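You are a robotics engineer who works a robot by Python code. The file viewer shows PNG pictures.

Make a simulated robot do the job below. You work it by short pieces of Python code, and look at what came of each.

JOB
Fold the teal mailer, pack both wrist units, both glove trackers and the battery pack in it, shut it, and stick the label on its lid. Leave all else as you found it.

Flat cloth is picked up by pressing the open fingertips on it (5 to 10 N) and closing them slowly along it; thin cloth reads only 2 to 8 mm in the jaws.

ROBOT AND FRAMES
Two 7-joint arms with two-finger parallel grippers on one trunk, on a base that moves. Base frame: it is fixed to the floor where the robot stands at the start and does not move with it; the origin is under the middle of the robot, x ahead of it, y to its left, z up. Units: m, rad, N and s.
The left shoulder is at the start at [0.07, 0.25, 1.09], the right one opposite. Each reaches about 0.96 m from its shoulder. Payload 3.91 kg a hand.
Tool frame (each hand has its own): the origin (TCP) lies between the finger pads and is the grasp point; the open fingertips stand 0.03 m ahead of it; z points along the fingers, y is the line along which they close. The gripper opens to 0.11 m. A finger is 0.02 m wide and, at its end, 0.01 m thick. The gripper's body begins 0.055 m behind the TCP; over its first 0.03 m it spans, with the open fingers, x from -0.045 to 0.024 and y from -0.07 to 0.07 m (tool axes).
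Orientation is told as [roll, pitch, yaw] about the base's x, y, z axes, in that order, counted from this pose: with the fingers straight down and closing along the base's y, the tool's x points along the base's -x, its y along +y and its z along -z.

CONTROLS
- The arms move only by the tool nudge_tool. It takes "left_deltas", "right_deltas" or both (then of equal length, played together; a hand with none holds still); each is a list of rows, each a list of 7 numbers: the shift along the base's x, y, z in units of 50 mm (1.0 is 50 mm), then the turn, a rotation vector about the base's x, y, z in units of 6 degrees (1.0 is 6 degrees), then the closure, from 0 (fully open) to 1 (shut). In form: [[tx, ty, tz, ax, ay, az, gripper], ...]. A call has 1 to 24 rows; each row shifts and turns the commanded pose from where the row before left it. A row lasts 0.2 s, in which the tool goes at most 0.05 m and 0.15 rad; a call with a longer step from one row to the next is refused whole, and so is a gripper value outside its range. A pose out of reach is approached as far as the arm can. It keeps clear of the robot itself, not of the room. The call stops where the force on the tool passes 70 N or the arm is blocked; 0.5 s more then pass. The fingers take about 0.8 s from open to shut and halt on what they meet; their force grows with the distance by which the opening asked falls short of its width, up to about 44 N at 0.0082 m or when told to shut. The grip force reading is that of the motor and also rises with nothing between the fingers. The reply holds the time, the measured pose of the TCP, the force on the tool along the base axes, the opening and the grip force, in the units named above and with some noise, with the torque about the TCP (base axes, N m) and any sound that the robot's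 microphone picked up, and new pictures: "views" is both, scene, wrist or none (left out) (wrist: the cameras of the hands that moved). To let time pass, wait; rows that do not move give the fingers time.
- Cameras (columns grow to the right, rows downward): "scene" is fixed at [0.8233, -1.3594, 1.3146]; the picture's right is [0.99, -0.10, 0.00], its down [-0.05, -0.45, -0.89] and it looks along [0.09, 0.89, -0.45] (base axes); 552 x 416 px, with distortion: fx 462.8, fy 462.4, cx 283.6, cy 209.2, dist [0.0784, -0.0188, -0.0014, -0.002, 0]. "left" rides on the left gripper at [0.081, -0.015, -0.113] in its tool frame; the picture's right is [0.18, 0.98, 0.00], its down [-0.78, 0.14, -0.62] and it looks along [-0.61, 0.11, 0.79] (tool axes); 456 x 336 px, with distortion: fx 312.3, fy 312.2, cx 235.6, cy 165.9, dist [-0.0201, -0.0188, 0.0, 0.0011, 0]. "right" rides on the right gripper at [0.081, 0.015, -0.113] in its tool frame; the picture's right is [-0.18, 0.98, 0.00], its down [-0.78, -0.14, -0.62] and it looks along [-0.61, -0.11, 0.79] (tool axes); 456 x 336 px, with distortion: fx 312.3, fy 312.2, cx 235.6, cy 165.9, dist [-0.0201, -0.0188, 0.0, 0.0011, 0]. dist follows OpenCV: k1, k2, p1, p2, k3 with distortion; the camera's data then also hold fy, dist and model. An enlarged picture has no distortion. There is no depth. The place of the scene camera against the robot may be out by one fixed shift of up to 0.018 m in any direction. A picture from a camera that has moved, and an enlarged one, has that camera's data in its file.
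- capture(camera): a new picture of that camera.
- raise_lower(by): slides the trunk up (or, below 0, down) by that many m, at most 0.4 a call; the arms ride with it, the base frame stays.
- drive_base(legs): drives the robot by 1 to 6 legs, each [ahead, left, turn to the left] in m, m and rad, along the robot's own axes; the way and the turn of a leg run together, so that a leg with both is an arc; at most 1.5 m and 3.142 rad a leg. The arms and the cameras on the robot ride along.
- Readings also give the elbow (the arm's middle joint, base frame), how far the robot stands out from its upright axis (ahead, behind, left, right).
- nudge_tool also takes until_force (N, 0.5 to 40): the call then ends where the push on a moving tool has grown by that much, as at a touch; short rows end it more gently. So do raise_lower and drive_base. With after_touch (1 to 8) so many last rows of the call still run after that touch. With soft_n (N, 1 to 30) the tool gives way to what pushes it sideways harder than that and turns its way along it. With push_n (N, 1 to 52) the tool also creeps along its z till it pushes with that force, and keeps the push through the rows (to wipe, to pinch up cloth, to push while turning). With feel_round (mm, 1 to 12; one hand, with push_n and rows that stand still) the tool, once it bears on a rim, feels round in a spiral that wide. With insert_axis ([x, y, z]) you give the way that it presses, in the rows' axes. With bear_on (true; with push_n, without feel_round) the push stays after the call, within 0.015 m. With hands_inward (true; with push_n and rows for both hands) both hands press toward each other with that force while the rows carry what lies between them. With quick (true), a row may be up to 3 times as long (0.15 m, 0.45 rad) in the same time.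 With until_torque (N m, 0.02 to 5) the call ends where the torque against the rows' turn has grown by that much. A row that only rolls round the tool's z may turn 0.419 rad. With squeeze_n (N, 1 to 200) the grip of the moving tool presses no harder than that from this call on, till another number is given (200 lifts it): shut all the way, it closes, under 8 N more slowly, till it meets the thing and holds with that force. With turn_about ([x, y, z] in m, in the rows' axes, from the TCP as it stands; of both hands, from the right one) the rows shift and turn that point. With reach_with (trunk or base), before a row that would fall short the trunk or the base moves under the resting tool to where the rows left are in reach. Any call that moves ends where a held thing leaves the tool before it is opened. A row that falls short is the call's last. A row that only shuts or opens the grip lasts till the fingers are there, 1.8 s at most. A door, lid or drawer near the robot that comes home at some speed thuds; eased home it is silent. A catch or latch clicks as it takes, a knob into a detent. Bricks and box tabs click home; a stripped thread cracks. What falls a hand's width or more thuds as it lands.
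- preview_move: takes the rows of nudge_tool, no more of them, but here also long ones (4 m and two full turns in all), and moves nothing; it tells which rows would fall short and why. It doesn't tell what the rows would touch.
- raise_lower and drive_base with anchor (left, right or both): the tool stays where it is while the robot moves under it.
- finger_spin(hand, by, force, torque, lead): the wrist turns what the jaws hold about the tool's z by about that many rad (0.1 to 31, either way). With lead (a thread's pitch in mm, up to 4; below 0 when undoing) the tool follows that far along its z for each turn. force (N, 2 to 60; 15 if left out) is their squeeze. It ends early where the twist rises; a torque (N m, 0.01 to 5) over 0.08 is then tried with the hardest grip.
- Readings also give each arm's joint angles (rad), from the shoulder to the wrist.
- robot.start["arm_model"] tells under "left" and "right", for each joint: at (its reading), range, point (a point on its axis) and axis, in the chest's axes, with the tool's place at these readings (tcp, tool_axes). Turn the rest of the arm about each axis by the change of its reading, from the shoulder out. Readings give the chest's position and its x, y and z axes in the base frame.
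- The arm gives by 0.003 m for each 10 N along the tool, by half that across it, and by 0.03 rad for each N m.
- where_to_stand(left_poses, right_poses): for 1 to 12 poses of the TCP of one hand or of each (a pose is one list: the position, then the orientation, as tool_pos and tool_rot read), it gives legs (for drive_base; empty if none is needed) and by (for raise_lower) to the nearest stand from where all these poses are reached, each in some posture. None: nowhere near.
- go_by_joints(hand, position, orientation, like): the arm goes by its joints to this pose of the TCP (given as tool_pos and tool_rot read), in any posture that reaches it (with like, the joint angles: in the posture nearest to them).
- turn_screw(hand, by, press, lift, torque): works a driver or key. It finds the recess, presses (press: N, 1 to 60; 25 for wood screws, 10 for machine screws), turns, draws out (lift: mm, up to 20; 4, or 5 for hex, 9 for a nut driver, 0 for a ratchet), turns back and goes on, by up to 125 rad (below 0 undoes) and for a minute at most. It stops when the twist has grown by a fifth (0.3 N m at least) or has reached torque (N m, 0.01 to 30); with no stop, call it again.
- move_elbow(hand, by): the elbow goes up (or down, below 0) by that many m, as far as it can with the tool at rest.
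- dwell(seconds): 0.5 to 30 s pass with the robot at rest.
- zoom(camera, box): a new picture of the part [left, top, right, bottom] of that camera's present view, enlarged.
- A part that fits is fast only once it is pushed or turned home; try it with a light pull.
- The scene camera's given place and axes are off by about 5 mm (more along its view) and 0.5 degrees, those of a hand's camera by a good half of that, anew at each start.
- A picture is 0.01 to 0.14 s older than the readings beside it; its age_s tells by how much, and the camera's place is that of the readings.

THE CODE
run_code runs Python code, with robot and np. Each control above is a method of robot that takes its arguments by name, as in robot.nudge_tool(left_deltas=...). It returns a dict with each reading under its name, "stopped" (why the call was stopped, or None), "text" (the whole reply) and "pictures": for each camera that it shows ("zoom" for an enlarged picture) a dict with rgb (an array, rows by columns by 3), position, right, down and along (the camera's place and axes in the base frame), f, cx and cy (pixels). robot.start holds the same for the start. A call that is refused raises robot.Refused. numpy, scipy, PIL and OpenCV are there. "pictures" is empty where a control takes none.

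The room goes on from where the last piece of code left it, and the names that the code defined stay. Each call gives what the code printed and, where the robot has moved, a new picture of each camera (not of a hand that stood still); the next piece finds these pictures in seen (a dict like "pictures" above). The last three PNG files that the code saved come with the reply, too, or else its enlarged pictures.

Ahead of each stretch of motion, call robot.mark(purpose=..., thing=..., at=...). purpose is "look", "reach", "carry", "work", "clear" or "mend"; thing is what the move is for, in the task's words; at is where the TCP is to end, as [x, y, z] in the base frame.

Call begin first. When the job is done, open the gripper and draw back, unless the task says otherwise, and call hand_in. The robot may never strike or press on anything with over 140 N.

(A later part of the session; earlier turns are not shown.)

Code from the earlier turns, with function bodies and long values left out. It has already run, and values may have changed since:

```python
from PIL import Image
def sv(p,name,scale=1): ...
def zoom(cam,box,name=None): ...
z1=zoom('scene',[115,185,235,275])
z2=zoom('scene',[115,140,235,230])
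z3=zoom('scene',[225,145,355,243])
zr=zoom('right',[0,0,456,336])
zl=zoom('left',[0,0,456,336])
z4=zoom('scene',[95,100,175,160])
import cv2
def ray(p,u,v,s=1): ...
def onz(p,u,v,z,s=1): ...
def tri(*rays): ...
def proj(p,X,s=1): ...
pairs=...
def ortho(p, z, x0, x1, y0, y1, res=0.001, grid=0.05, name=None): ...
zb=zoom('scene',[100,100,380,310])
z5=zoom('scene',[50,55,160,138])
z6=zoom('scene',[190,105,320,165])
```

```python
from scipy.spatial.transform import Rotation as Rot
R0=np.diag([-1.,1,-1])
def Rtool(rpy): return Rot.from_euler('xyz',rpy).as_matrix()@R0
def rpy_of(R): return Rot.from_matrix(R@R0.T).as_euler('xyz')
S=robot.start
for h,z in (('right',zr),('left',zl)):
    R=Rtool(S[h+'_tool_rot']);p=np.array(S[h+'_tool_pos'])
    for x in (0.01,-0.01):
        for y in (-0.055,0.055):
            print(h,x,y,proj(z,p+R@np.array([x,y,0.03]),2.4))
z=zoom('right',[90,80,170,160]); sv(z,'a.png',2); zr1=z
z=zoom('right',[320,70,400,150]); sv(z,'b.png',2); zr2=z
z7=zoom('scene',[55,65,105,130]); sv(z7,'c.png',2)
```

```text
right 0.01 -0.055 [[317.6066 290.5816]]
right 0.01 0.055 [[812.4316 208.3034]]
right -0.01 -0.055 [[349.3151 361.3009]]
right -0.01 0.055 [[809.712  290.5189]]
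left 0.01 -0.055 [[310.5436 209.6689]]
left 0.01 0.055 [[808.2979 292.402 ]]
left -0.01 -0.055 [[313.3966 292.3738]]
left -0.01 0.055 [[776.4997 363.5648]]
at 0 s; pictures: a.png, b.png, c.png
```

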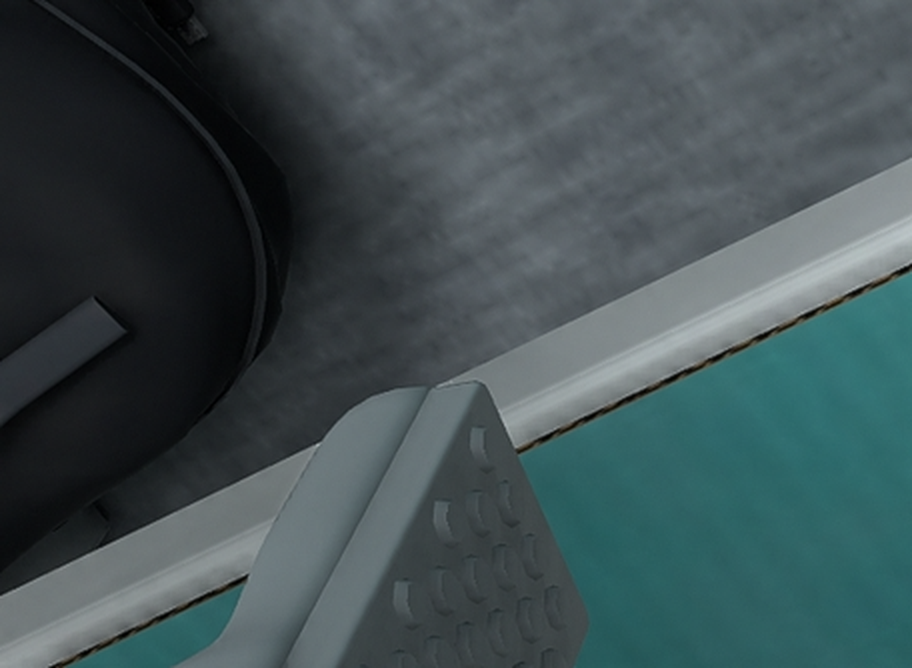

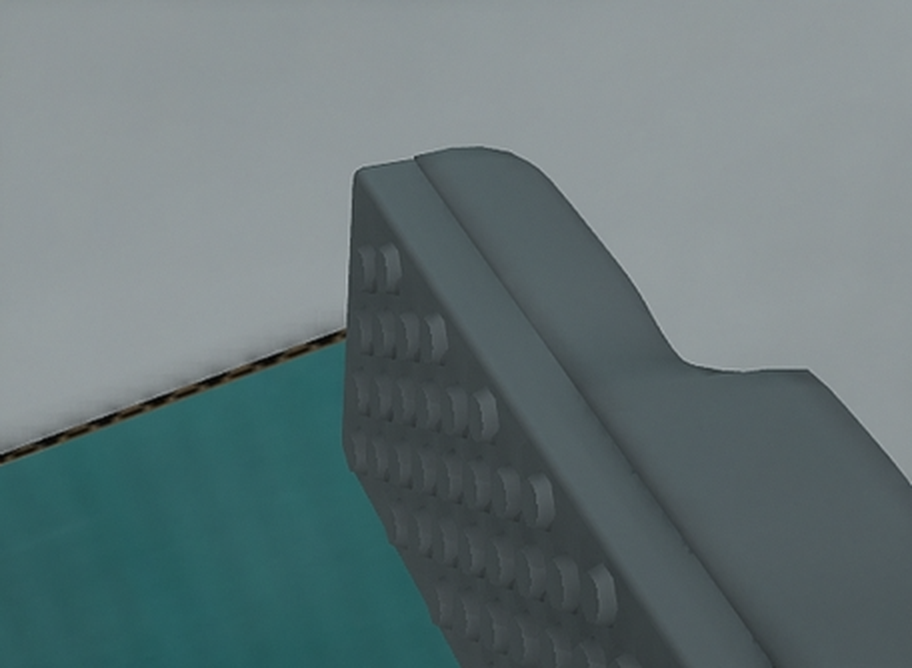

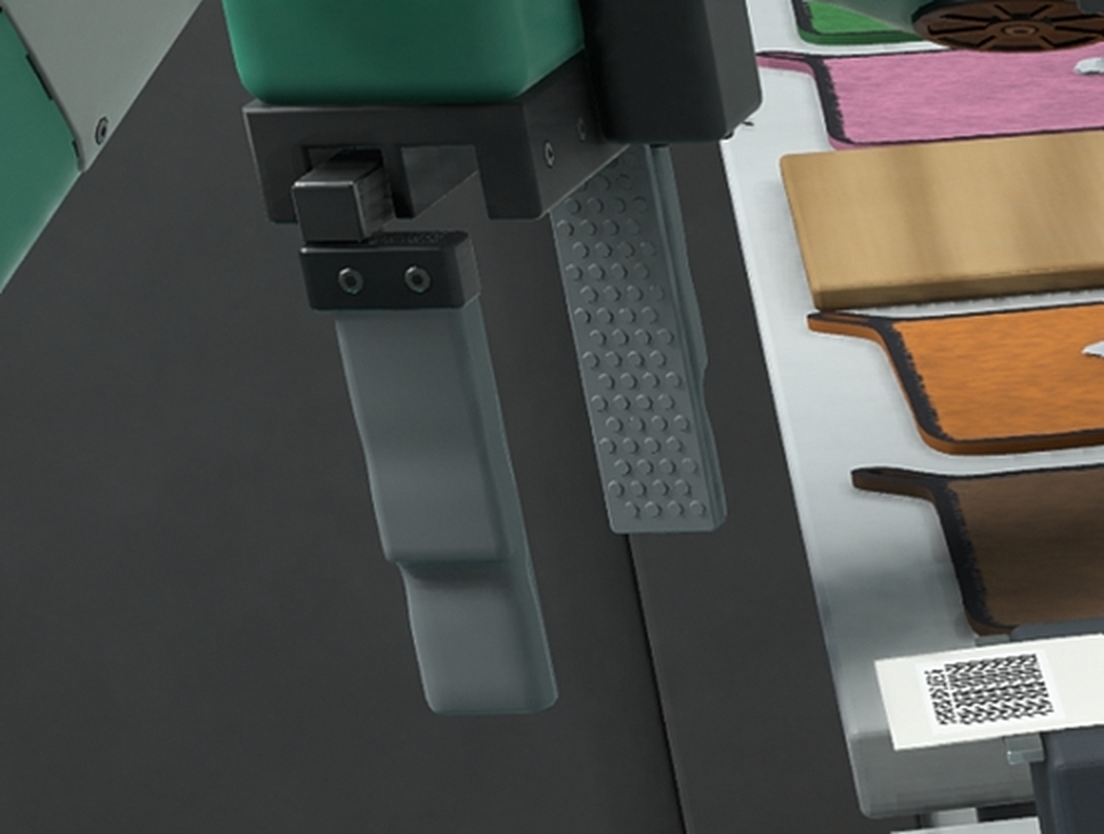

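```python
zl1=zoom('left',[80,60,160,140]); zl2=zoom('left',[305,100,385,180])
im=np.concatenate([zl1['rgb'],zl2['rgb']],1); sv(im,'a.png',1.5)
z8=zoom('scene',[120,65,160,105]); sv(z8,'b.png',2)
z9=zoom('scene',[195,200,285,268]); sv(z9,'c.png',2)
print(onz(zr,140,250,0.1,2.4),onz(zr,130,100,0.1,2.4),onz(zr,270,260,0.1,2.4),onz(zr,0,300,0.1,2.4))
```

```text
[ 0.7583 -0.9296  0.1   ] [ 0.5501 -0.8232  0.1   ] [ 0.8107 -0.738   0.1   ] [ 0.7995 -1.2024  0.1   ]
at 0 s; pictures: a.png, b.png, c.png
```

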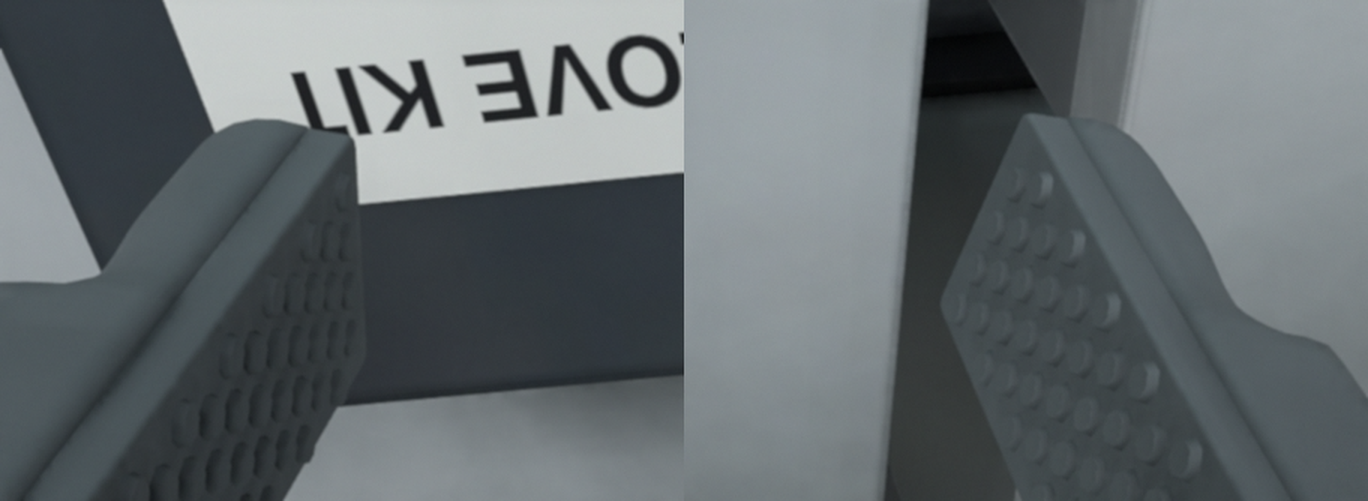

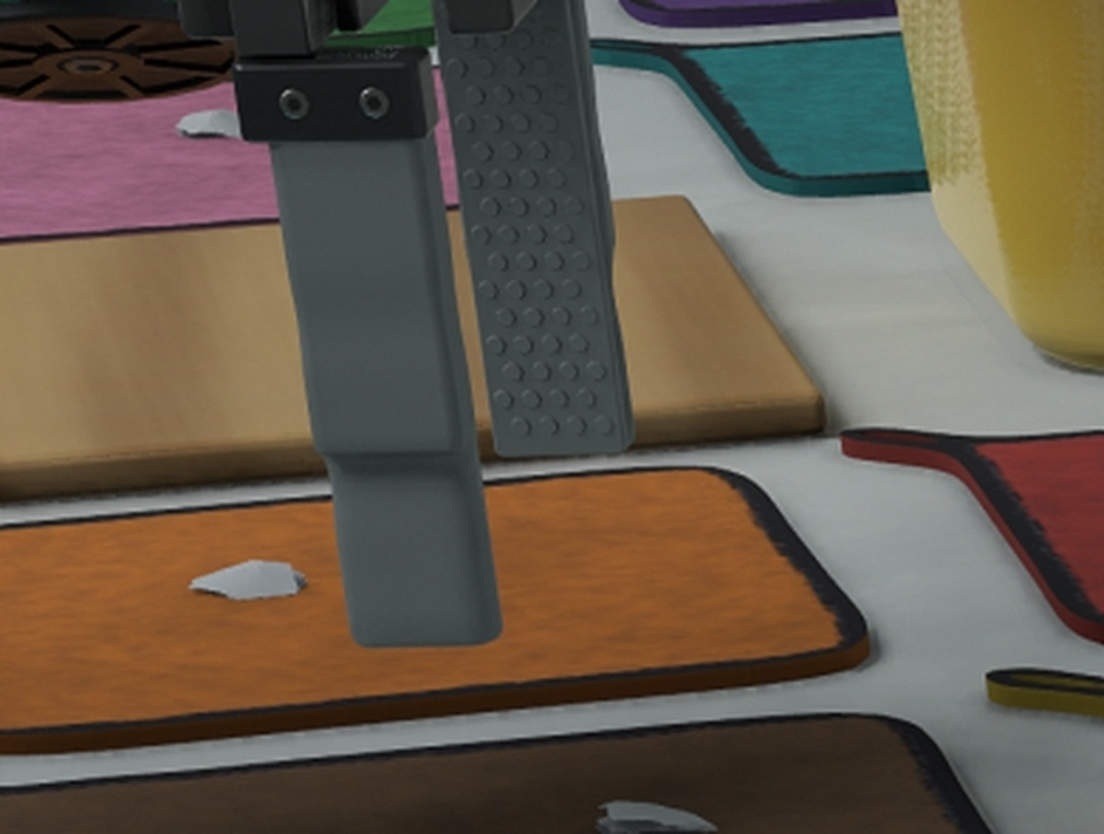

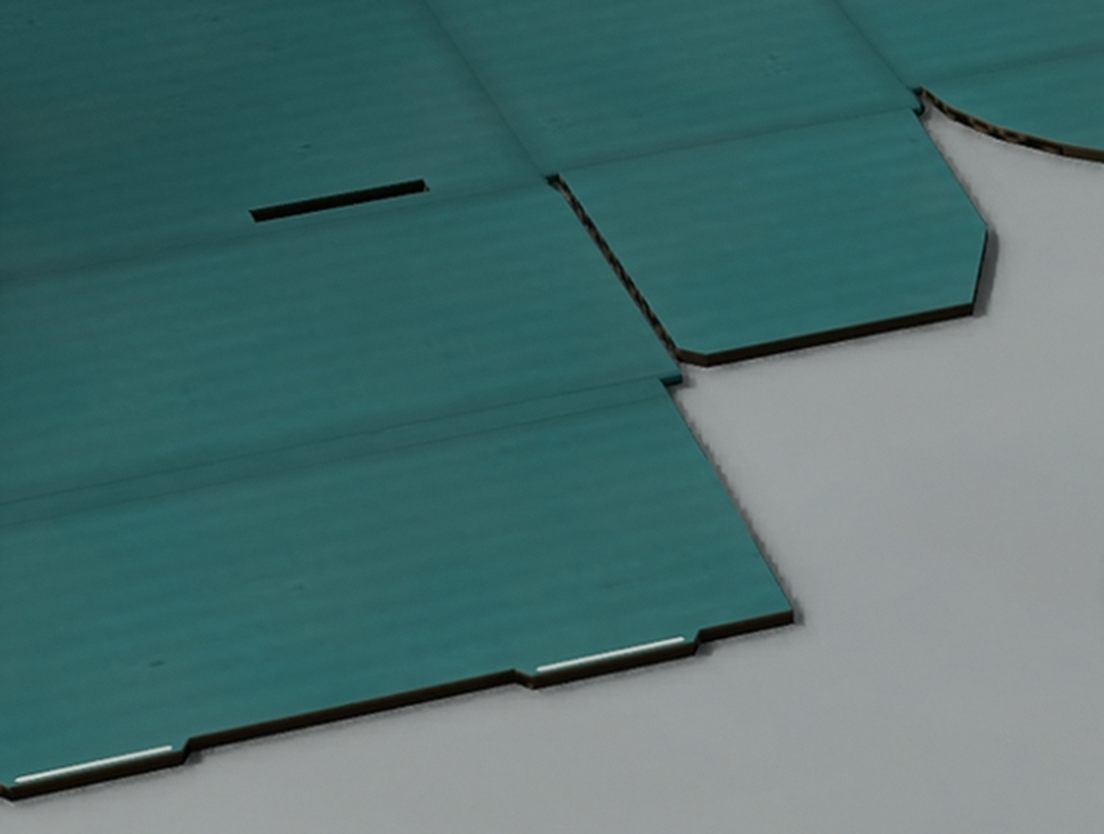

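```python
from scipy.optimize import least_squares
def camname(p,r=None):
    return 'scene' if np.allclose(p['position'],[0.8233,-1.3594,1.3146],atol=2e-3) else None
CAL={'scene':np.zeros(6),'left':np.zeros(6),'right':np.zeros(6)}
def fix(p,cam,c=None):
    # error is in the camera's own axes
    c=CAL[cam] if c is None else c
    A=np.stack([p['right'],p['down'],p['along']],1).astype(float)
    U_,_,Vt=np.linalg.svd(A);A=U_@Vt
    B=A@Rot.from_rotvec(c[3:]).as_matrix()
    q=dict(p);q['position']=np.array(p['position'])+A@c[:3];q['right'],q['down'],q['along']=B[:,0],B[:,1],B[:,2]
    return q
def toolpt(S,h,t): return np.array(S[h+'_tool_pos'])+Rtool(S[h+'_tool_rot'])@np.array(t)
# known points: cam,pic,scale,uv,X,sigma(m)
KN=[('scene',z7,2,(611,531),toolpt(S,'right',(.01,.055,.03)),.0007),('scene',z7,2,(714,531),toolpt(S,'right',(-.01,.055,.03)),.0007),
('scene',z8,2,(497,457),toolpt(S,'left',(.01,.055,.03)),.0007),('scene',z8,2,(620,455),toolpt(S,'left',(-.01,.055,.03)),.0007),
('right',zr1,2,(481,381),toolpt(S,'right',(.01,-.055,.03)),.0005),('right',zr1,2,(588,625),toolpt(S,'right',(-.01,-.055,.03)),.0005),
('right',zr2,2,(355,171),toolpt(S,'right',(.01,.055,.03)),.0005),('right',zr2,2,(343,450),toolpt(S,'right',(-.01,.055,.03)),.0005),
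('left',zl1,1.5,(353,138),toolpt(S,'left',(.01,-.055,.03)),.0005),('left',zl1,1.5,(366,355),toolpt(S,'left',(-.01,-.055,.03)),.0005),
('left',zl2,1.5,(344,115),toolpt(S,'left',(.01,.055,.03)),.0005),('left',zl2,1.5,(257,303),toolpt(S,'left',(-.01,.055,.03)),.0005)]
# blank points, mirrored by side (+1 left, -1 right)
BO=[('fe1',-1,'scene',z1,2,(201,557)),('fe2',-1,'scene',z1,2,(276,601)),('fe3',-1,'scene',z1,2,(509,555)),('ow_f',-1,'scene',z1,2,(540,559)),('iw_f',-1,'scene',z1,2,(646,745)),
('fw',-1,'scene',z1,2,(152,453)),('notch',-1,'scene',z1,2,(105,241)),('notch',1,'scene',z1,2,(96,202)),('fw',1,'scene',z1,2,(59,33)),
('fe1',1,'scene',z2,2,(62,373)),('fe2',1,'scene',z2,2,(98,335)),('fe3',1,'scene',z2,2,(279,310)),('ow_f',1,'scene',z2,2,(297,303)),('iw_f',1,'scene',z2,2,(285,205)),
('iw_b',1,'scene',z2,2,(755,141)),('ow_b',1,'scene',z2,2,(836,226)),('be3',1,'scene',z2,2,(857,226)),('be2',1,'scene',z2,2,(1016,205)),('be1',1,'scene',z2,2,(1076,226)),
('iw_b',-1,'scene',z9,2,(792,610)),('ow_b',-1,'scene',z9,2,(681,374)),('be3',-1,'scene',z9,2,(707,354)),('be2',-1,'scene',z9,2,(972,303)),('be1',-1,'scene',z9,2,(987,229)),
('lf1',-1,'scene',z3,2,(697,589)),('lf2',-1,'scene',z3,2,(888,553)),('lf3',-1,'scene',z3,2,(859,441)),('lid_f',-1,'scene',z3,2,(878,436)),('lid_b',-1,'scene',z3,2,(384,528)),
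('lf1',1,'scene',z3,2,(264,129)),('lf2',1,'scene',z3,2,(421,107)),('lf3',1,'scene',z3,2,(556,164)),('lid_f',1,'scene',z3,2,(576,162)),('lid_b',1,'scene',z3,2,(136,229)),
('fe1',1,'right',zr,2.4,(573,223)),('fe2',1,'right',zr,2.4,(629,224)),('ow_f',1,'right',zr,2.4,(682,313)),('fe1',-1,'right',zr,2.4,(66,456)),('fe2',-1,'right',zr,2.4,(56,484)),('ow_f',-1,'right',zr,2.4,(48,577)),('fw',1,'right',zr,2.4,(476,258)),('fw',-1,'right',zr,2.4,(122,423))]
FREE=[('lab1','left',zl,2.4,(501,206)),('lab1','scene',z4,2,(680,189))]
names=sorted(set(b[0] for b in BO))
def b2w(pose,U,V,Z=0):
    c,s=np.cos(pose[2]),np.sin(pose[2]);return np.array([pose[0]+c*U-s*V,pose[1]+s*U+c*V,pose[3]+Z])
def w2b(pose,P):
    c,s=np.cos(pose[2]),np.sin(pose[2]);P=np.array(P);d=P[...,:2]-pose[:2];return np.stack([c*d[...,0]+s*d[...,1],-s*d[...,0]+c*d[...,1],P[...,2]-pose[3]],-1)
def perr(p,s,uv,X):
    dep=(X-p['position'])@p['along'];return (proj(p,X,s)[0]-np.array(uv))/s/p['f']*dep
pose0=np.array([0.70,-0.32,0.28,0.822])
ini={}
for n,sd,cam,p,s,uv in BO:
    q=w2b(pose0,onz(p,*uv,0.822,s));ini[n]=[q[0],abs(q[1])]
x0=np.concatenate([np.zeros(18),pose0,np.array([ini[n] for n in names]).ravel(),[0.5225,0.1439,0.9051]])
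def res(x):
    C={'scene':x[0:6],'left':x[6:12],'right':x[12:18]};pose=x[18:22];D=dict(zip(names,x[22:-3].reshape(-1,2)));r=[]
    r+=list(C['scene'][:3]/0.012)+list(C['scene'][3:]/0.008)
    for h in('left','right'): r+=list(C[h][:3]/0.003)+list(C[h][3:]/0.005)
    for cam,p,s,uv,X,sg in KN: r+=list(perr(fix(p,cam,C[cam]),s,uv,X)/sg)
    for n,sd,cam,p,s,uv in BO: r+=list(perr(fix(p,cam,C[cam]),s,uv,b2w(pose,D[n][0],sd*D[n][1]))/0.0006)
    for n,cam,p,s,uv in FREE: r+=list(perr(fix(p,cam,C[cam]),s,uv,x[-3:])/0.0006)
    r.append((D['ow_f'][0]+D['ow_b'][0])/1e-4)
    return np.array(r)
sol=least_squares(res,x0);x=sol.x
cov=np.linalg.inv(sol.jac.T@sol.jac);sd_=np.sqrt(np.diag(cov))
print('rms',np.sqrt(np.mean(sol.fun**2)));print(x[:18].reshape(3,6));print('pose',x[18:22],sd_[18:22]);print(x[-3:])
D=dict(zip(names,x[22:-3].reshape(-1,2)))
for n in names: print(n,D[n])
print(np.round(sol.fun,1))
CAL={'scene':x[0:6],'left':x[6:12],'right':x[12:18]};POSE0=x[18:22].copy()
```

```text
rms 4.748096901246451
[[-0.0961  0.0002  0.1209 -0.0061  0.0379  0.0211]
 [ 0.0003  0.0011  0.0051  0.0011 -0.0008  0.0016]
 [-0.0123  0.0072  0.0023  0.0566  0.0544  0.032 ]]
pose [ 0.6713 -0.3165  0.2374  0.8167] [0.0016 0.001  0.0024 0.0013]
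[0.5282 0.1426 0.8797]
be1 [0.1342 0.1551]
be2 [0.1233 0.177 ]
be3 [0.0786 0.1775]
fe1 [-0.1327  0.1479]
fe2 [-0.1211  0.1692]
fe3 [-0.0765  0.1773]
fw [-0.1375  0.1033]
iw_b [0.0667 0.2527]
iw_f [-0.065   0.2529]
lf1 [0.2001 0.1615]
lf2 [0.2514 0.1612]
lf3 [0.2726 0.1024]
lid_b [0.1414 0.1029]
lid_f [0.2787 0.1014]
notch [-0.1375  0.0103]
ow_b [0.0732 0.1809]
ow_f [-0.0732  0.1917]
[ -8.    0.   10.1  -0.8   4.7   2.6   0.1   0.4   1.7   0.2  -0.2   0.3  -4.1   2.4   0.8  11.3  10.9   6.4  -0.8   3.    3.3   1.9  -1.3  -3.4
   2.9  -4.   -0.3   0.5   0.1   3.2  -1.1  -4.8  -0.9  -3.    0.7  -0.9   0.3   1.4  -0.2  -0.8  -0.7   1.3  -1.7  -6.1  -1.8  -6.7   0.4   0.1
   0.    9.5  -0.2   0.6  -1.5  -5.5  -0.1   0.2   0.1   0.1   1.    3.5   1.2   5.5   3.    5.5  -0.3   0.5  -5.8  -5.9   0.4   0.6  -0.5   1.
  -0.6   0.2  -0.1   0.9  -0.5   0.5  -0.5   0.8   0.6   0.1   0.5  -0.5   0.4   0.4   0.5  -0.3   0.6  -0.1   0.4  -0.1   0.6  -0.7   0.3  -0.7
   0.4  -0.8  -0.4  -0.4  -0.3   0.7  -0.6   0.6  -0.4   0.1  -0.5   0.2   0.2  -1.   -2.    8.1  -4.2   9.9  15.9  -7.8 -11.5   4.  -15.5   4.7
  25.  -18.9   0.6   4.6  -6.4   0.8  -0.1  -1.2   1.   -0.6  -0. ]
at 0 s; pictures: none, as the robot has not moved
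```

```python
BO=[b for b in BO if not(b[2]=='right' and b[5]==(48,577))]
for n,sd,cam,p,s,uv in BO:
    q=w2b(pose0,onz(p,*uv,0.822,s));ini[n]=[q[0],abs(q[1])]
x0=np.concatenate([np.zeros(18),pose0,np.array([ini[n] for n in names]).ravel(),[0.5225,0.1439,0.9051]])
sol=least_squares(res,x0,loss='soft_l1',f_scale=2);x=sol.x
cov=np.linalg.inv(sol.jac.T@sol.jac);sd_=np.sqrt(np.diag(cov))
print('rms',np.sqrt(np.mean(sol.fun**2)));print(x[:18].reshape(3,6));print('pose',x[18:22],sd_[18:22]);print(x[-3:])
D=dict(zip(names,x[22:-3].reshape(-1,2)))
for n in names: print(n,D[n])
print(np.round(sol.fun,1))
CAL={'scene':x[0:6],'left':x[6:12],'right':x[12:18]};POSE0=x[18:22].copy()
```

```text
rms 0.5548080090536677
[[ 0.0003  0.0137  0.0019 -0.0119  0.0033 -0.0006]
 [ 0.0003  0.0008  0.0052 -0.0014 -0.0005  0.0011]
 [-0.0009 -0.003  -0.     -0.0043 -0.005  -0.001 ]]
pose [ 0.709  -0.3375  0.2798  0.8011] [0.0019 0.0013 0.0026 0.0014]
[0.5314 0.1428 0.8745]
be1 [0.1486 0.1711]
be2 [0.1364 0.1953]
be3 [0.0865 0.1957]
fe1 [-0.1495  0.1707]
fe2 [-0.1368  0.1947]
fe3 [-0.0865  0.1951]
fw [-0.1543  0.1198]
iw_b [0.0733 0.2787]
iw_f [-0.0737  0.2785]
lf1 [0.2222 0.1784]
lf2 [0.2795 0.1783]
lf3 [0.3031 0.1133]
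lid_b [0.1566 0.1136]
lid_f [0.3099 0.1122]
notch [-0.1546  0.0113]
ow_b [0.0806 0.1995]
ow_f [-0.0806  0.1991]
[ 0.   1.1  0.2 -1.5  0.4 -0.1  0.1  0.3  1.7 -0.3 -0.1  0.2 -0.3 -1.  -0.  -0.9 -1.  -0.2 -0.3  0.6  0.3 -0.1 -0.8 -0.5  0.9 -0.8 -0.  -0.9  0.8
  0.  -0.5 -0.7 -0.5  0.9  0.5 -1.2  0.1  1.1 -0.1 -0.9 -0.6  1.2 -0.4 -0.3 -0.8 -0.4  0.6 -0.1  0.5 -0.3 -0.1  0.1  0.1 -1.4 -0.   0.3  0.1  0.3
  0.3 -0.3 -0.7  0.9  0.5  0.8 -0.6  0.3 -0.1 -0.2  0.1  0.  -0.1  0.3 -0.3 -0.3  0.2  0.6 -0.1  0.  -0.1  0.5  0.1  0.1  0.1 -0.4 -0.   0.6  0.1
 -0.   0.2  0.2 -0.1  0.5  0.  -0.  -0.1 -0.1  0.1 -0.2 -0.7  0.   0.2  0.3 -0.   0.   0.  -0.2 -0.1 -0.   0.5 -1.3  0.4  0.1  1.4  0.4 -0.2 -0.5
  0.3  1.2  0.1 -1.  -0.4  0.1 -1.1  0.4 -0.  -0.1  0.1 -0.  -0. ]
at 0 s; pictures: none, as the robot has not moved
```

```python
def orthoB(p,pose,Z,U0,U1,V0,V1,res=0.0005,grid=0.02,name=None,lines=False):
    us=np.arange(U1,U0,-res); vs=np.arange(V1,V0,-res)
    Ug,Vg=np.meshgrid(us,vs,indexing='ij')
    c,s=np.cos(pose[2]),np.sin(pose[2])
    P=np.stack([pose[0]+c*Ug.ravel()-s*Vg.ravel(),pose[1]+s*Ug.ravel()+c*Vg.ravel(),np.full(Ug.size,pose[3]+Z)],1)
    uv=proj(p,P).astype(np.float32)
    im=np.ascontiguousarray(cv2.remap(p['rgb'],uv[:,0].reshape(Ug.shape),uv[:,1].reshape(Ug.shape),cv2.INTER_CUBIC))
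    for x in np.arange(np.ceil(U0/grid)*grid,U1,grid):
        r=int(round((U1-x)/res)); cv2.line(im,(0,r),(im.shape[1] if lines else 12,r),(255,255,0),1); cv2.putText(im,'%d'%round(x*1000),(14,r+4),0,0.4,(255,255,0),1)
    for y in np.arange(np.ceil(V0/grid)*grid,V1,grid):
        cc=int(round((V1-y)/res)); cv2.line(im,(cc,0),(cc,im.shape[0] if lines else 12),(255,255,0),1); cv2.putText(im,'%d'%round(y*1000),(cc-14,24),0,0.4,(255,255,0),1)
    if name: Image.fromarray(im).save(name)
    return im
orthoB(fix(zb,'scene'),POSE0,0,-0.22,0.5,-0.42,0.75,0.001,0.05,'a.png')
zz=zoom('scene',[112,172,292,272])
im=orthoB(fix(zz,'scene'),POSE0,0,-0.18,0.2,-0.3,0.02,0.0004,0.02)
im=np.clip((im.astype(float)-40)*2.2,0,255).astype(np.uint8); sv(im,'b.png')
im=orthoB(fix(z3,'scene'),POSE0,0,0.08,0.40,-0.22,0.22,0.0004,0.02)
im=np.clip((im.astype(float)-40)*2.2,0,255).astype(np.uint8); sv(im,'c.png')
```

```text
at 0 s; pictures: a.png, b.png, c.png
```

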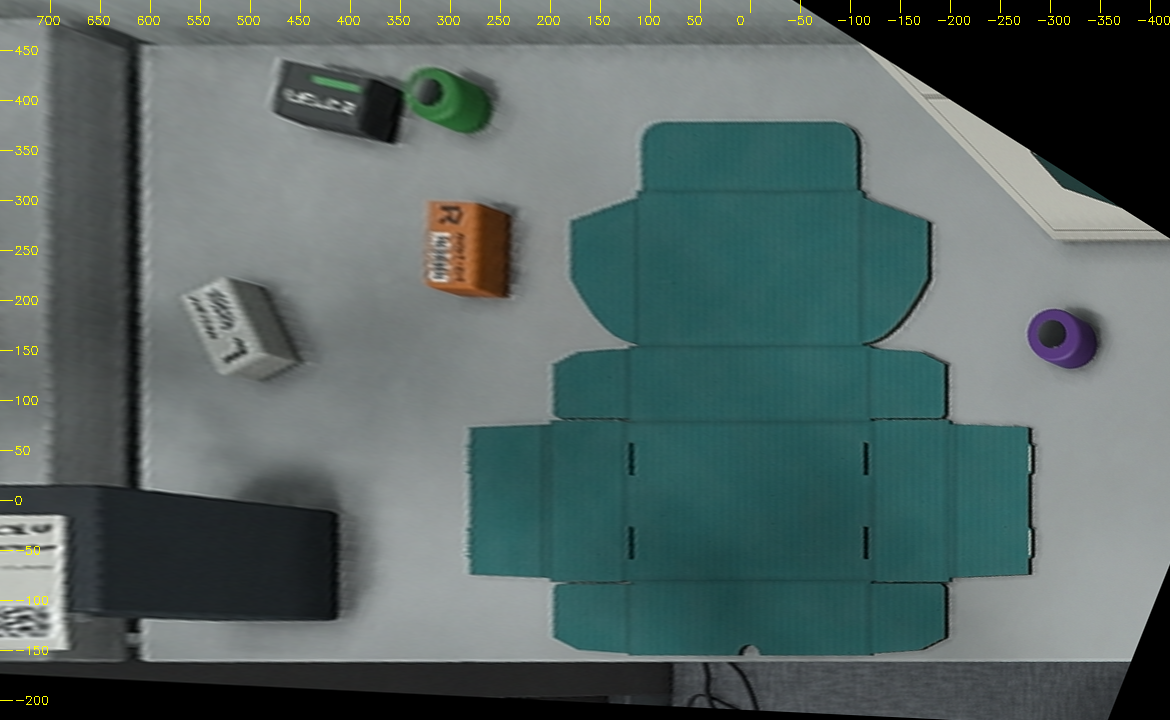

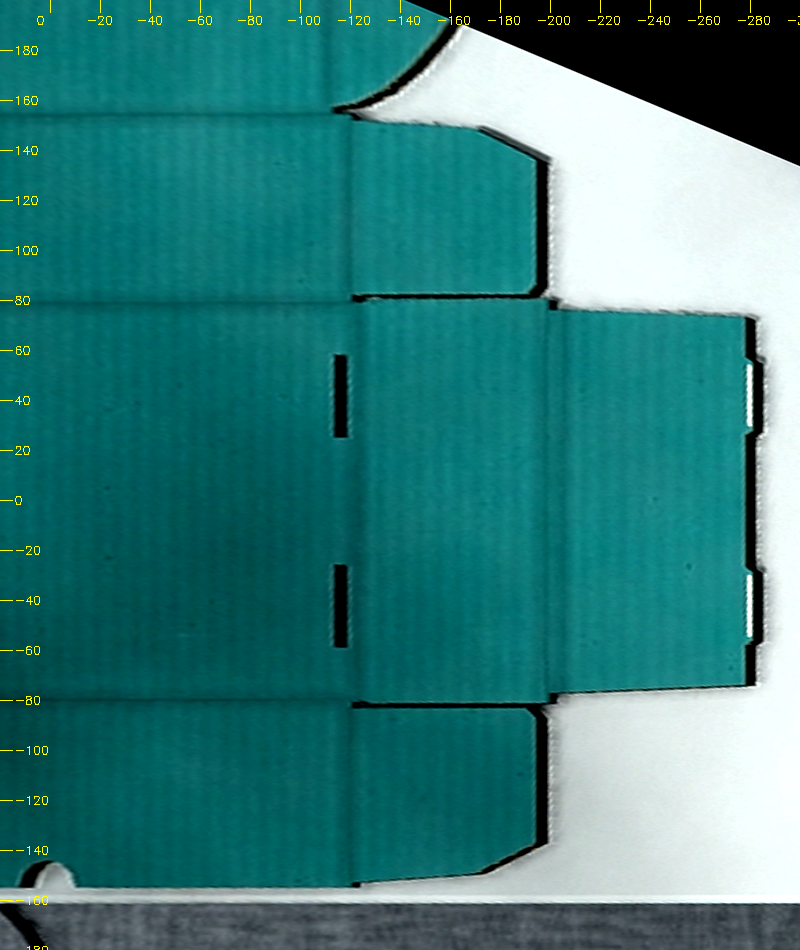

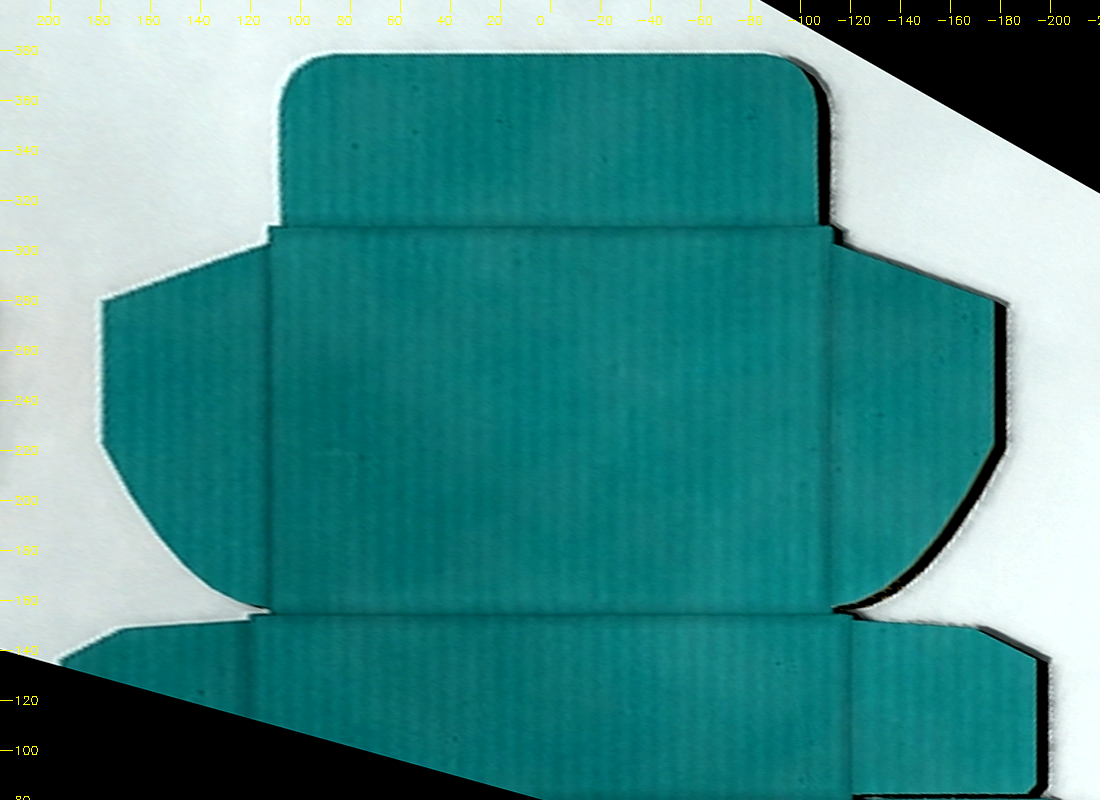

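```python
z=zoom('scene',[60,0,190,100]); sv(z,'a.png',2)
z=zoom('scene',[0,0,140,160]); sv(z,'b.png',2)
z=zoom('scene',[0,180,200,416]); sv(z,'c.png',2)
```

```text
at 0 s; pictures: a.png, b.png, c.png
```

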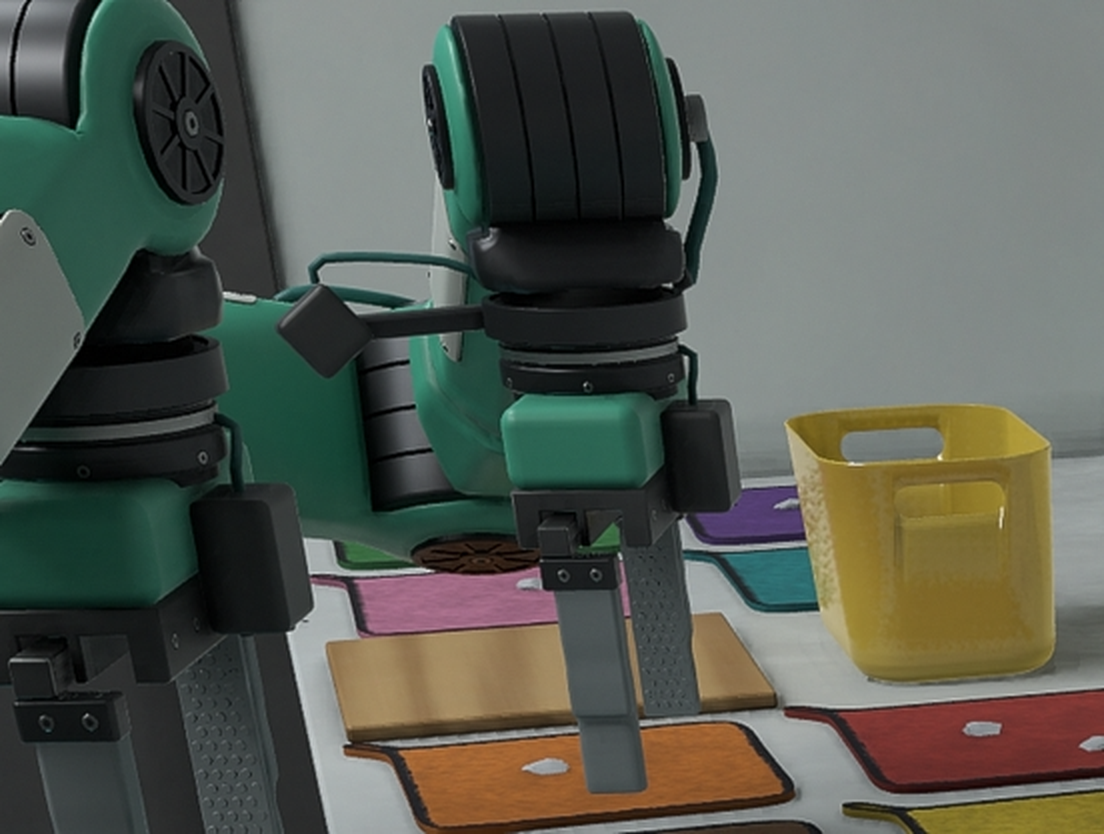

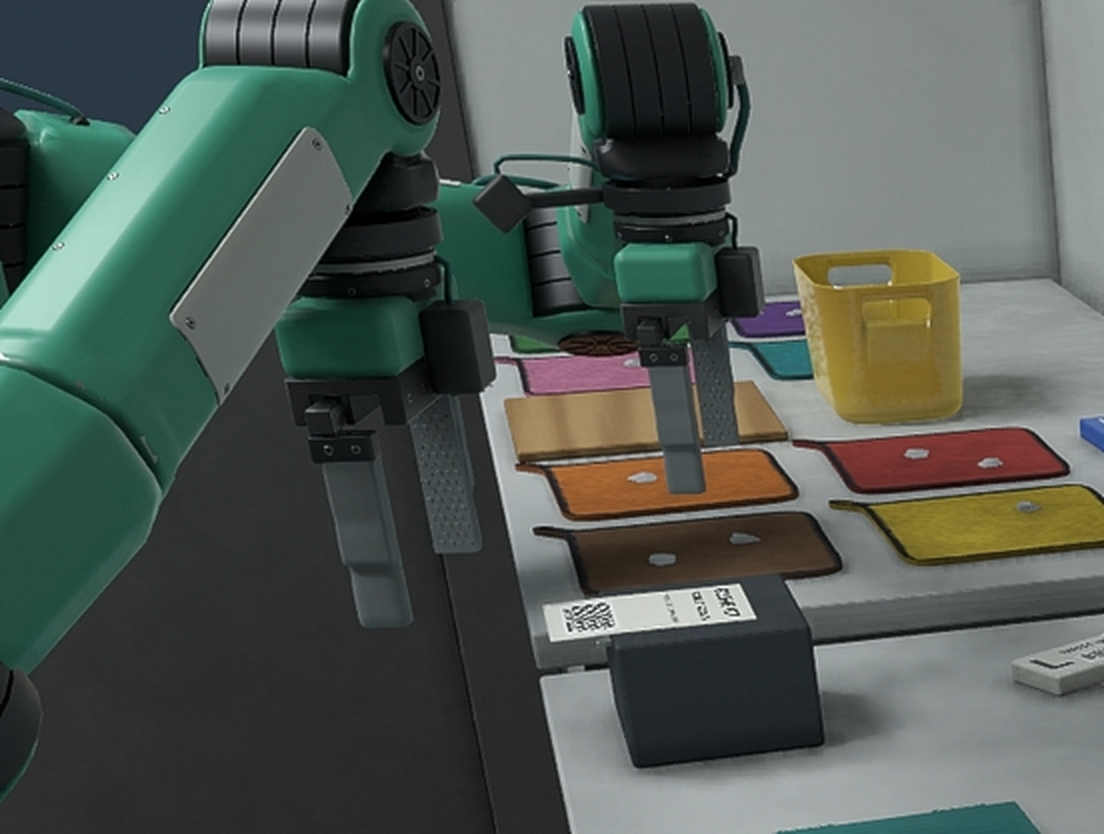

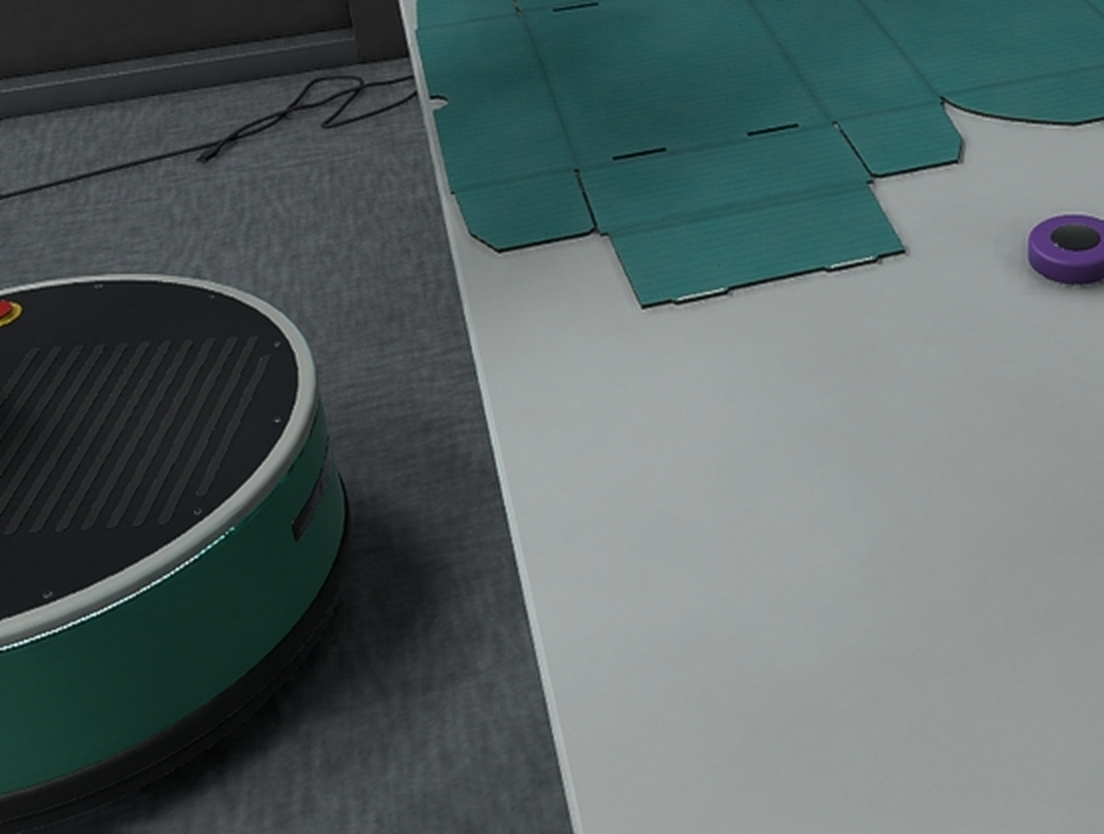

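```python
AM=robot.start['arm_model']
def rotm(a,t):
    a=np.array(a,float);a/=np.linalg.norm(a);K=np.array([[0,-a[2],a[1]],[a[2],0,-a[0]],[-a[1],a[0],0]]);return np.eye(3)+np.sin(t)*K+(1-np.cos(t))*K@K
def fk(h,q):
    m=AM[h];R=np.eye(3);t=np.zeros(3);pts=[];axs=[]
    for i in range(7):
        p=np.array(m['point'][i]);pts.append(R@p+t);axs.append(R@np.array(m['axis'][i]))
        Ri=rotm(m['axis'][i],q[i]-m['at'][i]);t=t+R@(p-Ri@p);R=R@Ri
    return R@np.array(m['tcp'])+t,R@np.array(m['tool_axes']).T,np.array(pts),np.array(axs)
def ik(h,p,R,q0,iters=80,center=0.05):
    lo,hi=np.array(AM[h]['range']).T;mid=(lo+hi)/2;q=np.array(q0,float)
    for it in range(iters):
        P,Rr,pts,axs=fk(h,q)
        e=np.concatenate([p-P,0.3*Rot.from_matrix(R@Rr.T).as_rotvec()])
        J=np.concatenate([np.cross(axs,P-pts).T,0.3*axs.T])
        Jp=J.T@np.linalg.inv(J@J.T+1e-4*np.eye(6))
        g=-((q-mid)/(hi-mid))**5*center*(it<iters-15)*4
        dq=Jp@e+(np.eye(7)-Jp@J)@g
        n=np.abs(dq).max()
        if n>0.3:dq*=0.3/n
        q=np.clip(q+dq,lo,hi)
    return q,np.linalg.norm(e),np.minimum(q-lo,hi-q).min()
d2r=np.pi/180
def nrm(v): v=np.array(v,float);return v/np.linalg.norm(v)
def ori(z,y=None,x=None):
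    z=nrm(z)
    if y is not None:
        y=np.array(y,float);y=nrm(y-z*(y@z));x=np.cross(y,z)
    else:
        x=np.array(x,float);x=nrm(x-z*(x@z));y=np.cross(z,x)
    return np.stack([x,y,z],1)
def fwd(t,yaw=0,roll=0):
    # fingers tilted forward by t deg from straight down, rolled toward +V by roll, then yawed
    return rotm([0,0,1],yaw*d2r)@rotm([1,0,0],roll*d2r)@rotm([0,1,0],-t*d2r)@R0
Dg=0.125
poses={'left':[('drag0',(-0.065,0,0),fwd(45)),('drag1',(-0.065-Dg,0,0),fwd(45)),('hold',(-Dg,0,0),fwd(45)),('hold2',(-Dg,0.06,0),fwd(0,0,-15)),
 ('lside0',(-Dg-0.06,0.25,-0.015),fwd(70)),('lside1',(-Dg-0.05,0.1,0.13),fwd(45)),('lpinch',(-Dg,0.11,0.02),fwd(0)),('lear',(-Dg+0.1,0.18,0.03),fwd(0,0,-45))],
'right':[('under_camup',(0.2-Dg,-0.15,0.01),ori((0,0.9,-0.42),x=(0,0,1))),('under_ydown',(0.2-Dg,-0.15,0.05),ori((0,0.95,-0.3),x=(-1,0,0))),('push',(0.09-Dg,-0.1,0.06),ori((-0.4,0.82,-0.4),x=(0,0,1))),('push_y',(0.09-Dg,-0.1,0.06),ori((-0.4,0.82,-0.4),x=(-1,0,0))),
 ('front0',(-0.15-Dg,-0.03,-0.02),fwd(45)),('front1',(-0.05-Dg,-0.03,0.05),fwd(45)),('rside0',(-Dg-0.06,-0.25,-0.015),fwd(70)),('rside1',(-Dg-0.05,-0.1,0.13),fwd(45)),('rpinch',(-Dg,-0.11,0.02),fwd(0))]}
def chestT(Us,Vs,zc): return np.array([Us,Vs,zc-POSE0[3]])
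for Us,zc in ((-0.66,1.09),(-0.66,1.2),(-0.72,1.15)):
    print('stand',Us,zc)
    for h in poses:
        for n,tip,R in poses[h]:
            p=np.array(tip)-0.03*R[:,2]-chestT(Us,0,zc)
            q,e,mg=ik(h,p,R,AM[h]['at'])
            print('  ',h,n,np.round(q,2),round(e,4),round(mg,2),'elbow',np.round(fk(h,q)[2][3]+chestT(Us,0,zc),2))
```

```text
stand -0.66 1.09
   left drag0 [ 1.21  0.35 -1.56  1.94  0.43 -1.59  1.57] 0.0 0.42 elbow [-0.24  0.37  0.16]
   left drag1 [ 1.34  0.29 -1.8   2.23  0.49 -1.79  1.93] 0.0 0.22 elbow [-0.22  0.34  0.2 ]
   left hold [ 1.26  0.34 -1.66  2.09  0.45 -1.69  1.72] 0.0 0.32 elbow [-0.23  0.37  0.17]
   left hold2 [ 1.33  0.6  -1.48  1.86  1.46 -1.34  1.23] 0.0 0.66 elbow [-0.26  0.46  0.21]
   left lside0 [ 0.26  1.07 -1.05  2.43 -0.52 -1.23  1.49] 0.0 0.08 elbow [-0.53  0.59  0.09]
   left lside1 [ 1.77  0.59 -1.78  2.44  0.85 -1.62  1.88] 0.0 0.07 elbow [-0.26  0.46  0.35]
   left lpinch [ 1.55  0.59 -1.68  1.86  1.52 -1.46  1.28] 0.0 0.54 elbow [-0.25  0.46  0.28]
   left lear [ 0.96  0.77 -0.9   1.52  1.79 -1.32  0.54] 0.0 0.69 elbow [-0.34  0.52  0.13]
   right under_camup [ 1.07  0.55 -1.05  0.96 -0.92  1.27 -1.49] 0.0 0.74 elbow [-0.28 -0.44  0.13]
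   right under_ydown [ 0.9   0.4  -0.48  0.97 -1.27  1.49 -2.95] 0.0 0.05 elbow [-0.29 -0.4   0.07]
   right push [ 1.21  0.59 -1.29  1.17 -0.71  1.46 -1.58] 0.0 0.54 elbow [-0.27 -0.46  0.17]
   right push_y [ 0.98  0.48 -0.81  1.17 -1.07  1.65 -2.8 ] 0.0 0.2 elbow [-0.29 -0.42  0.1 ]
   right front0 [ 1.75 -0.03 -2.27  2.41 -2.44  1.64 -0.51] 0.0 0.1 elbow [-0.2  -0.22  0.35]
   right front1 [ 1.82  0.26 -2.07  2.3  -2.37  1.5  -0.94] 0.0 0.22 elbow [-0.21 -0.34  0.38]
   right rside0 [ 1.12  1.1  -2.01  2.51 -2.86  1.55 -1.31] 0.2693 0.0 elbow [-0.42 -0.6   0.2 ]
   right rside1 [ 1.91  0.56 -1.91  2.44 -2.25  1.51 -1.17] 0.0 0.07 elbow [-0.26 -0.45  0.4 ]
   right rpinch [ 1.6   0.58 -1.74  1.86 -1.59  1.42 -1.86] 0.0 0.59 elbow [-0.25 -0.45  0.3 ]
stand -0.66 1.2
   left drag0 [ 0.79  0.32 -1.35  1.8   0.08 -1.49  1.35] 0.0 0.52 elbow [-0.31  0.36  0.13]
   left drag1 [ 0.51  0.31 -1.3   2.07 -0.18 -1.69  1.28] 0.0 0.31 elbow [-0.4   0.36  0.07]
   left hold [ 0.7   0.33 -1.35  1.94 -0.01 -1.6   1.36] 0.0 0.41 elbow [-0.34  0.36  0.11]
   left hold2 [ 1.07  0.57 -1.42  1.76  1.25 -1.29  1.15] 0.0 0.72 elbow [-0.29  0.45  0.24]
   left lside0 [ 0.1   0.95 -1.05  2.17 -0.76 -1.07  1.63] 0.0 0.34 elbow [-0.56  0.57  0.16]
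   left lside1 [ 1.22  0.62 -1.63  2.38  0.41 -1.72  1.69] 0.0 0.13 elbow [-0.28  0.47  0.28]
   left lpinch [ 1.28  0.57 -1.62  1.78  1.29 -1.42  1.24] 0.0 0.58 elbow [-0.26  0.45  0.3 ]
   left lear [ 0.79  0.7  -0.87  1.4   1.7  -1.25  0.38] 0.0 0.76 elbow [-0.36  0.5   0.19]
   right under_camup [ 0.98  0.42 -1.01  0.69 -0.95  1.31 -1.72] 0.0 0.65 elbow [-0.28 -0.4   0.2 ]
   right under_ydown [ 0.84  0.27 -0.32  0.72 -1.46  1.56 -3.  ] 0.058 0.0 elbow [-0.29 -0.35  0.16]
   right push [ 1.06  0.51 -1.28  1.   -0.79  1.48 -1.76] 0.0 0.53 elbow [-0.28 -0.43  0.23]
   right push_y [ 0.86  0.4  -0.78  1.   -1.19  1.67 -3.  ] 0.0017 0.0 elbow [-0.3  -0.39  0.17]
   right front0 [ 1.46 -0.01 -2.41  2.22 -2.71  1.67 -0.56] 0.0 0.15 elbow [-0.2  -0.23  0.34]
   right front1 [ 1.57  0.23 -2.19  2.17 -2.63  1.51 -0.9 ] 0.0 0.23 elbow [-0.2  -0.32  0.39]
   right rside0 [ 1.27  0.83 -2.46  2.38 -2.86  1.65 -0.96] 0.3061 0.0 elbow [-0.33 -0.54  0.3 ]
   right rside1 [ 1.63  0.53 -2.04  2.38 -2.59  1.55 -1.11] 0.0 0.13 elbow [-0.24 -0.44  0.41]
   right rpinch [ 1.38  0.56 -1.75  1.78 -1.79  1.34 -1.88] 0.0 0.67 elbow [-0.25 -0.45  0.33]
stand -0.72 1.15
   left drag0 [ 0.99  0.31 -1.38  1.71  0.27 -1.44  1.35] 0.0 0.56 elbow [-0.33  0.35  0.14]
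   left drag1 [ 0.92  0.35 -1.49  2.03  0.17 -1.69  1.51] 0.0 0.32 elbow [-0.35  0.37  0.12]
   left hold [ 0.97  0.34 -1.43  1.87  0.23 -1.56  1.44] 0.0 0.45 elbow [-0.34  0.37  0.13]
   left hold2 [ 1.21  0.52 -1.43  1.61  1.39 -1.32  1.05] 0.0 0.69 elbow [-0.32  0.43  0.23]
   left lside0 [ 0.28  0.96 -1.04  2.19 -0.53 -1.07  1.51] 0.0 0.33 elbow [-0.58  0.57  0.12]
   left lside1 [ 1.43  0.63 -1.63  2.27  0.61 -1.6   1.65] 0.0 0.24 elbow [-0.32  0.47  0.3 ]
   left lpinch [ 1.4   0.52 -1.63  1.63  1.42 -1.44  1.12] 0.0 0.56 elbow [-0.3   0.43  0.29]
   left lear [ 0.96  0.61 -0.9   1.21  1.74 -1.34  0.35] 0.0 0.67 elbow [-0.37  0.47  0.17]
   right under_camup [ 1.18  0.22 -0.96  0.22 -1.02  1.49 -1.82] 0.0088 0.19 elbow [-0.28 -0.32  0.21]
   right under_ydown [ 1.19  0.18 -0.48  0.16 -1.37  1.6  -3.  ] 0.1191 0.0 elbow [-0.28 -0.31  0.22]
   right push [ 1.21  0.37 -1.34  0.71 -0.72  1.61 -1.79] 0.0 0.39 elbow [-0.3  -0.38  0.22]
   right push_y [ 1.05  0.28 -0.76  0.71 -1.23  1.78 -3.  ] 0.0173 0.0 elbow [-0.31 -0.35  0.17]
   right front0 [ 1.56  0.14 -2.28  2.22 -2.65  1.57 -0.76] 0.0 0.21 elbow [-0.26 -0.29  0.33]
   right front1 [ 1.62  0.32 -2.05  2.11 -2.54  1.43 -1.1 ] 0.0 0.32 elbow [-0.27 -0.36  0.36]
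   right rside0 [ 0.9   1.04 -1.76  2.34 -2.86  1.36 -1.36] 0.2709 0.0 elbow [-0.48 -0.58  0.21]
   right rside1 [ 1.69  0.59 -1.91  2.27 -2.45  1.45 -1.3 ] 0.0 0.24 elbow [-0.31 -0.46  0.39]
   right rpinch [ 1.48  0.51 -1.73  1.63 -1.66  1.37 -2.01] 0.0 0.64 elbow [-0.3  -0.43  0.32]
at 0 s; pictures: none, as the robot has not moved
```

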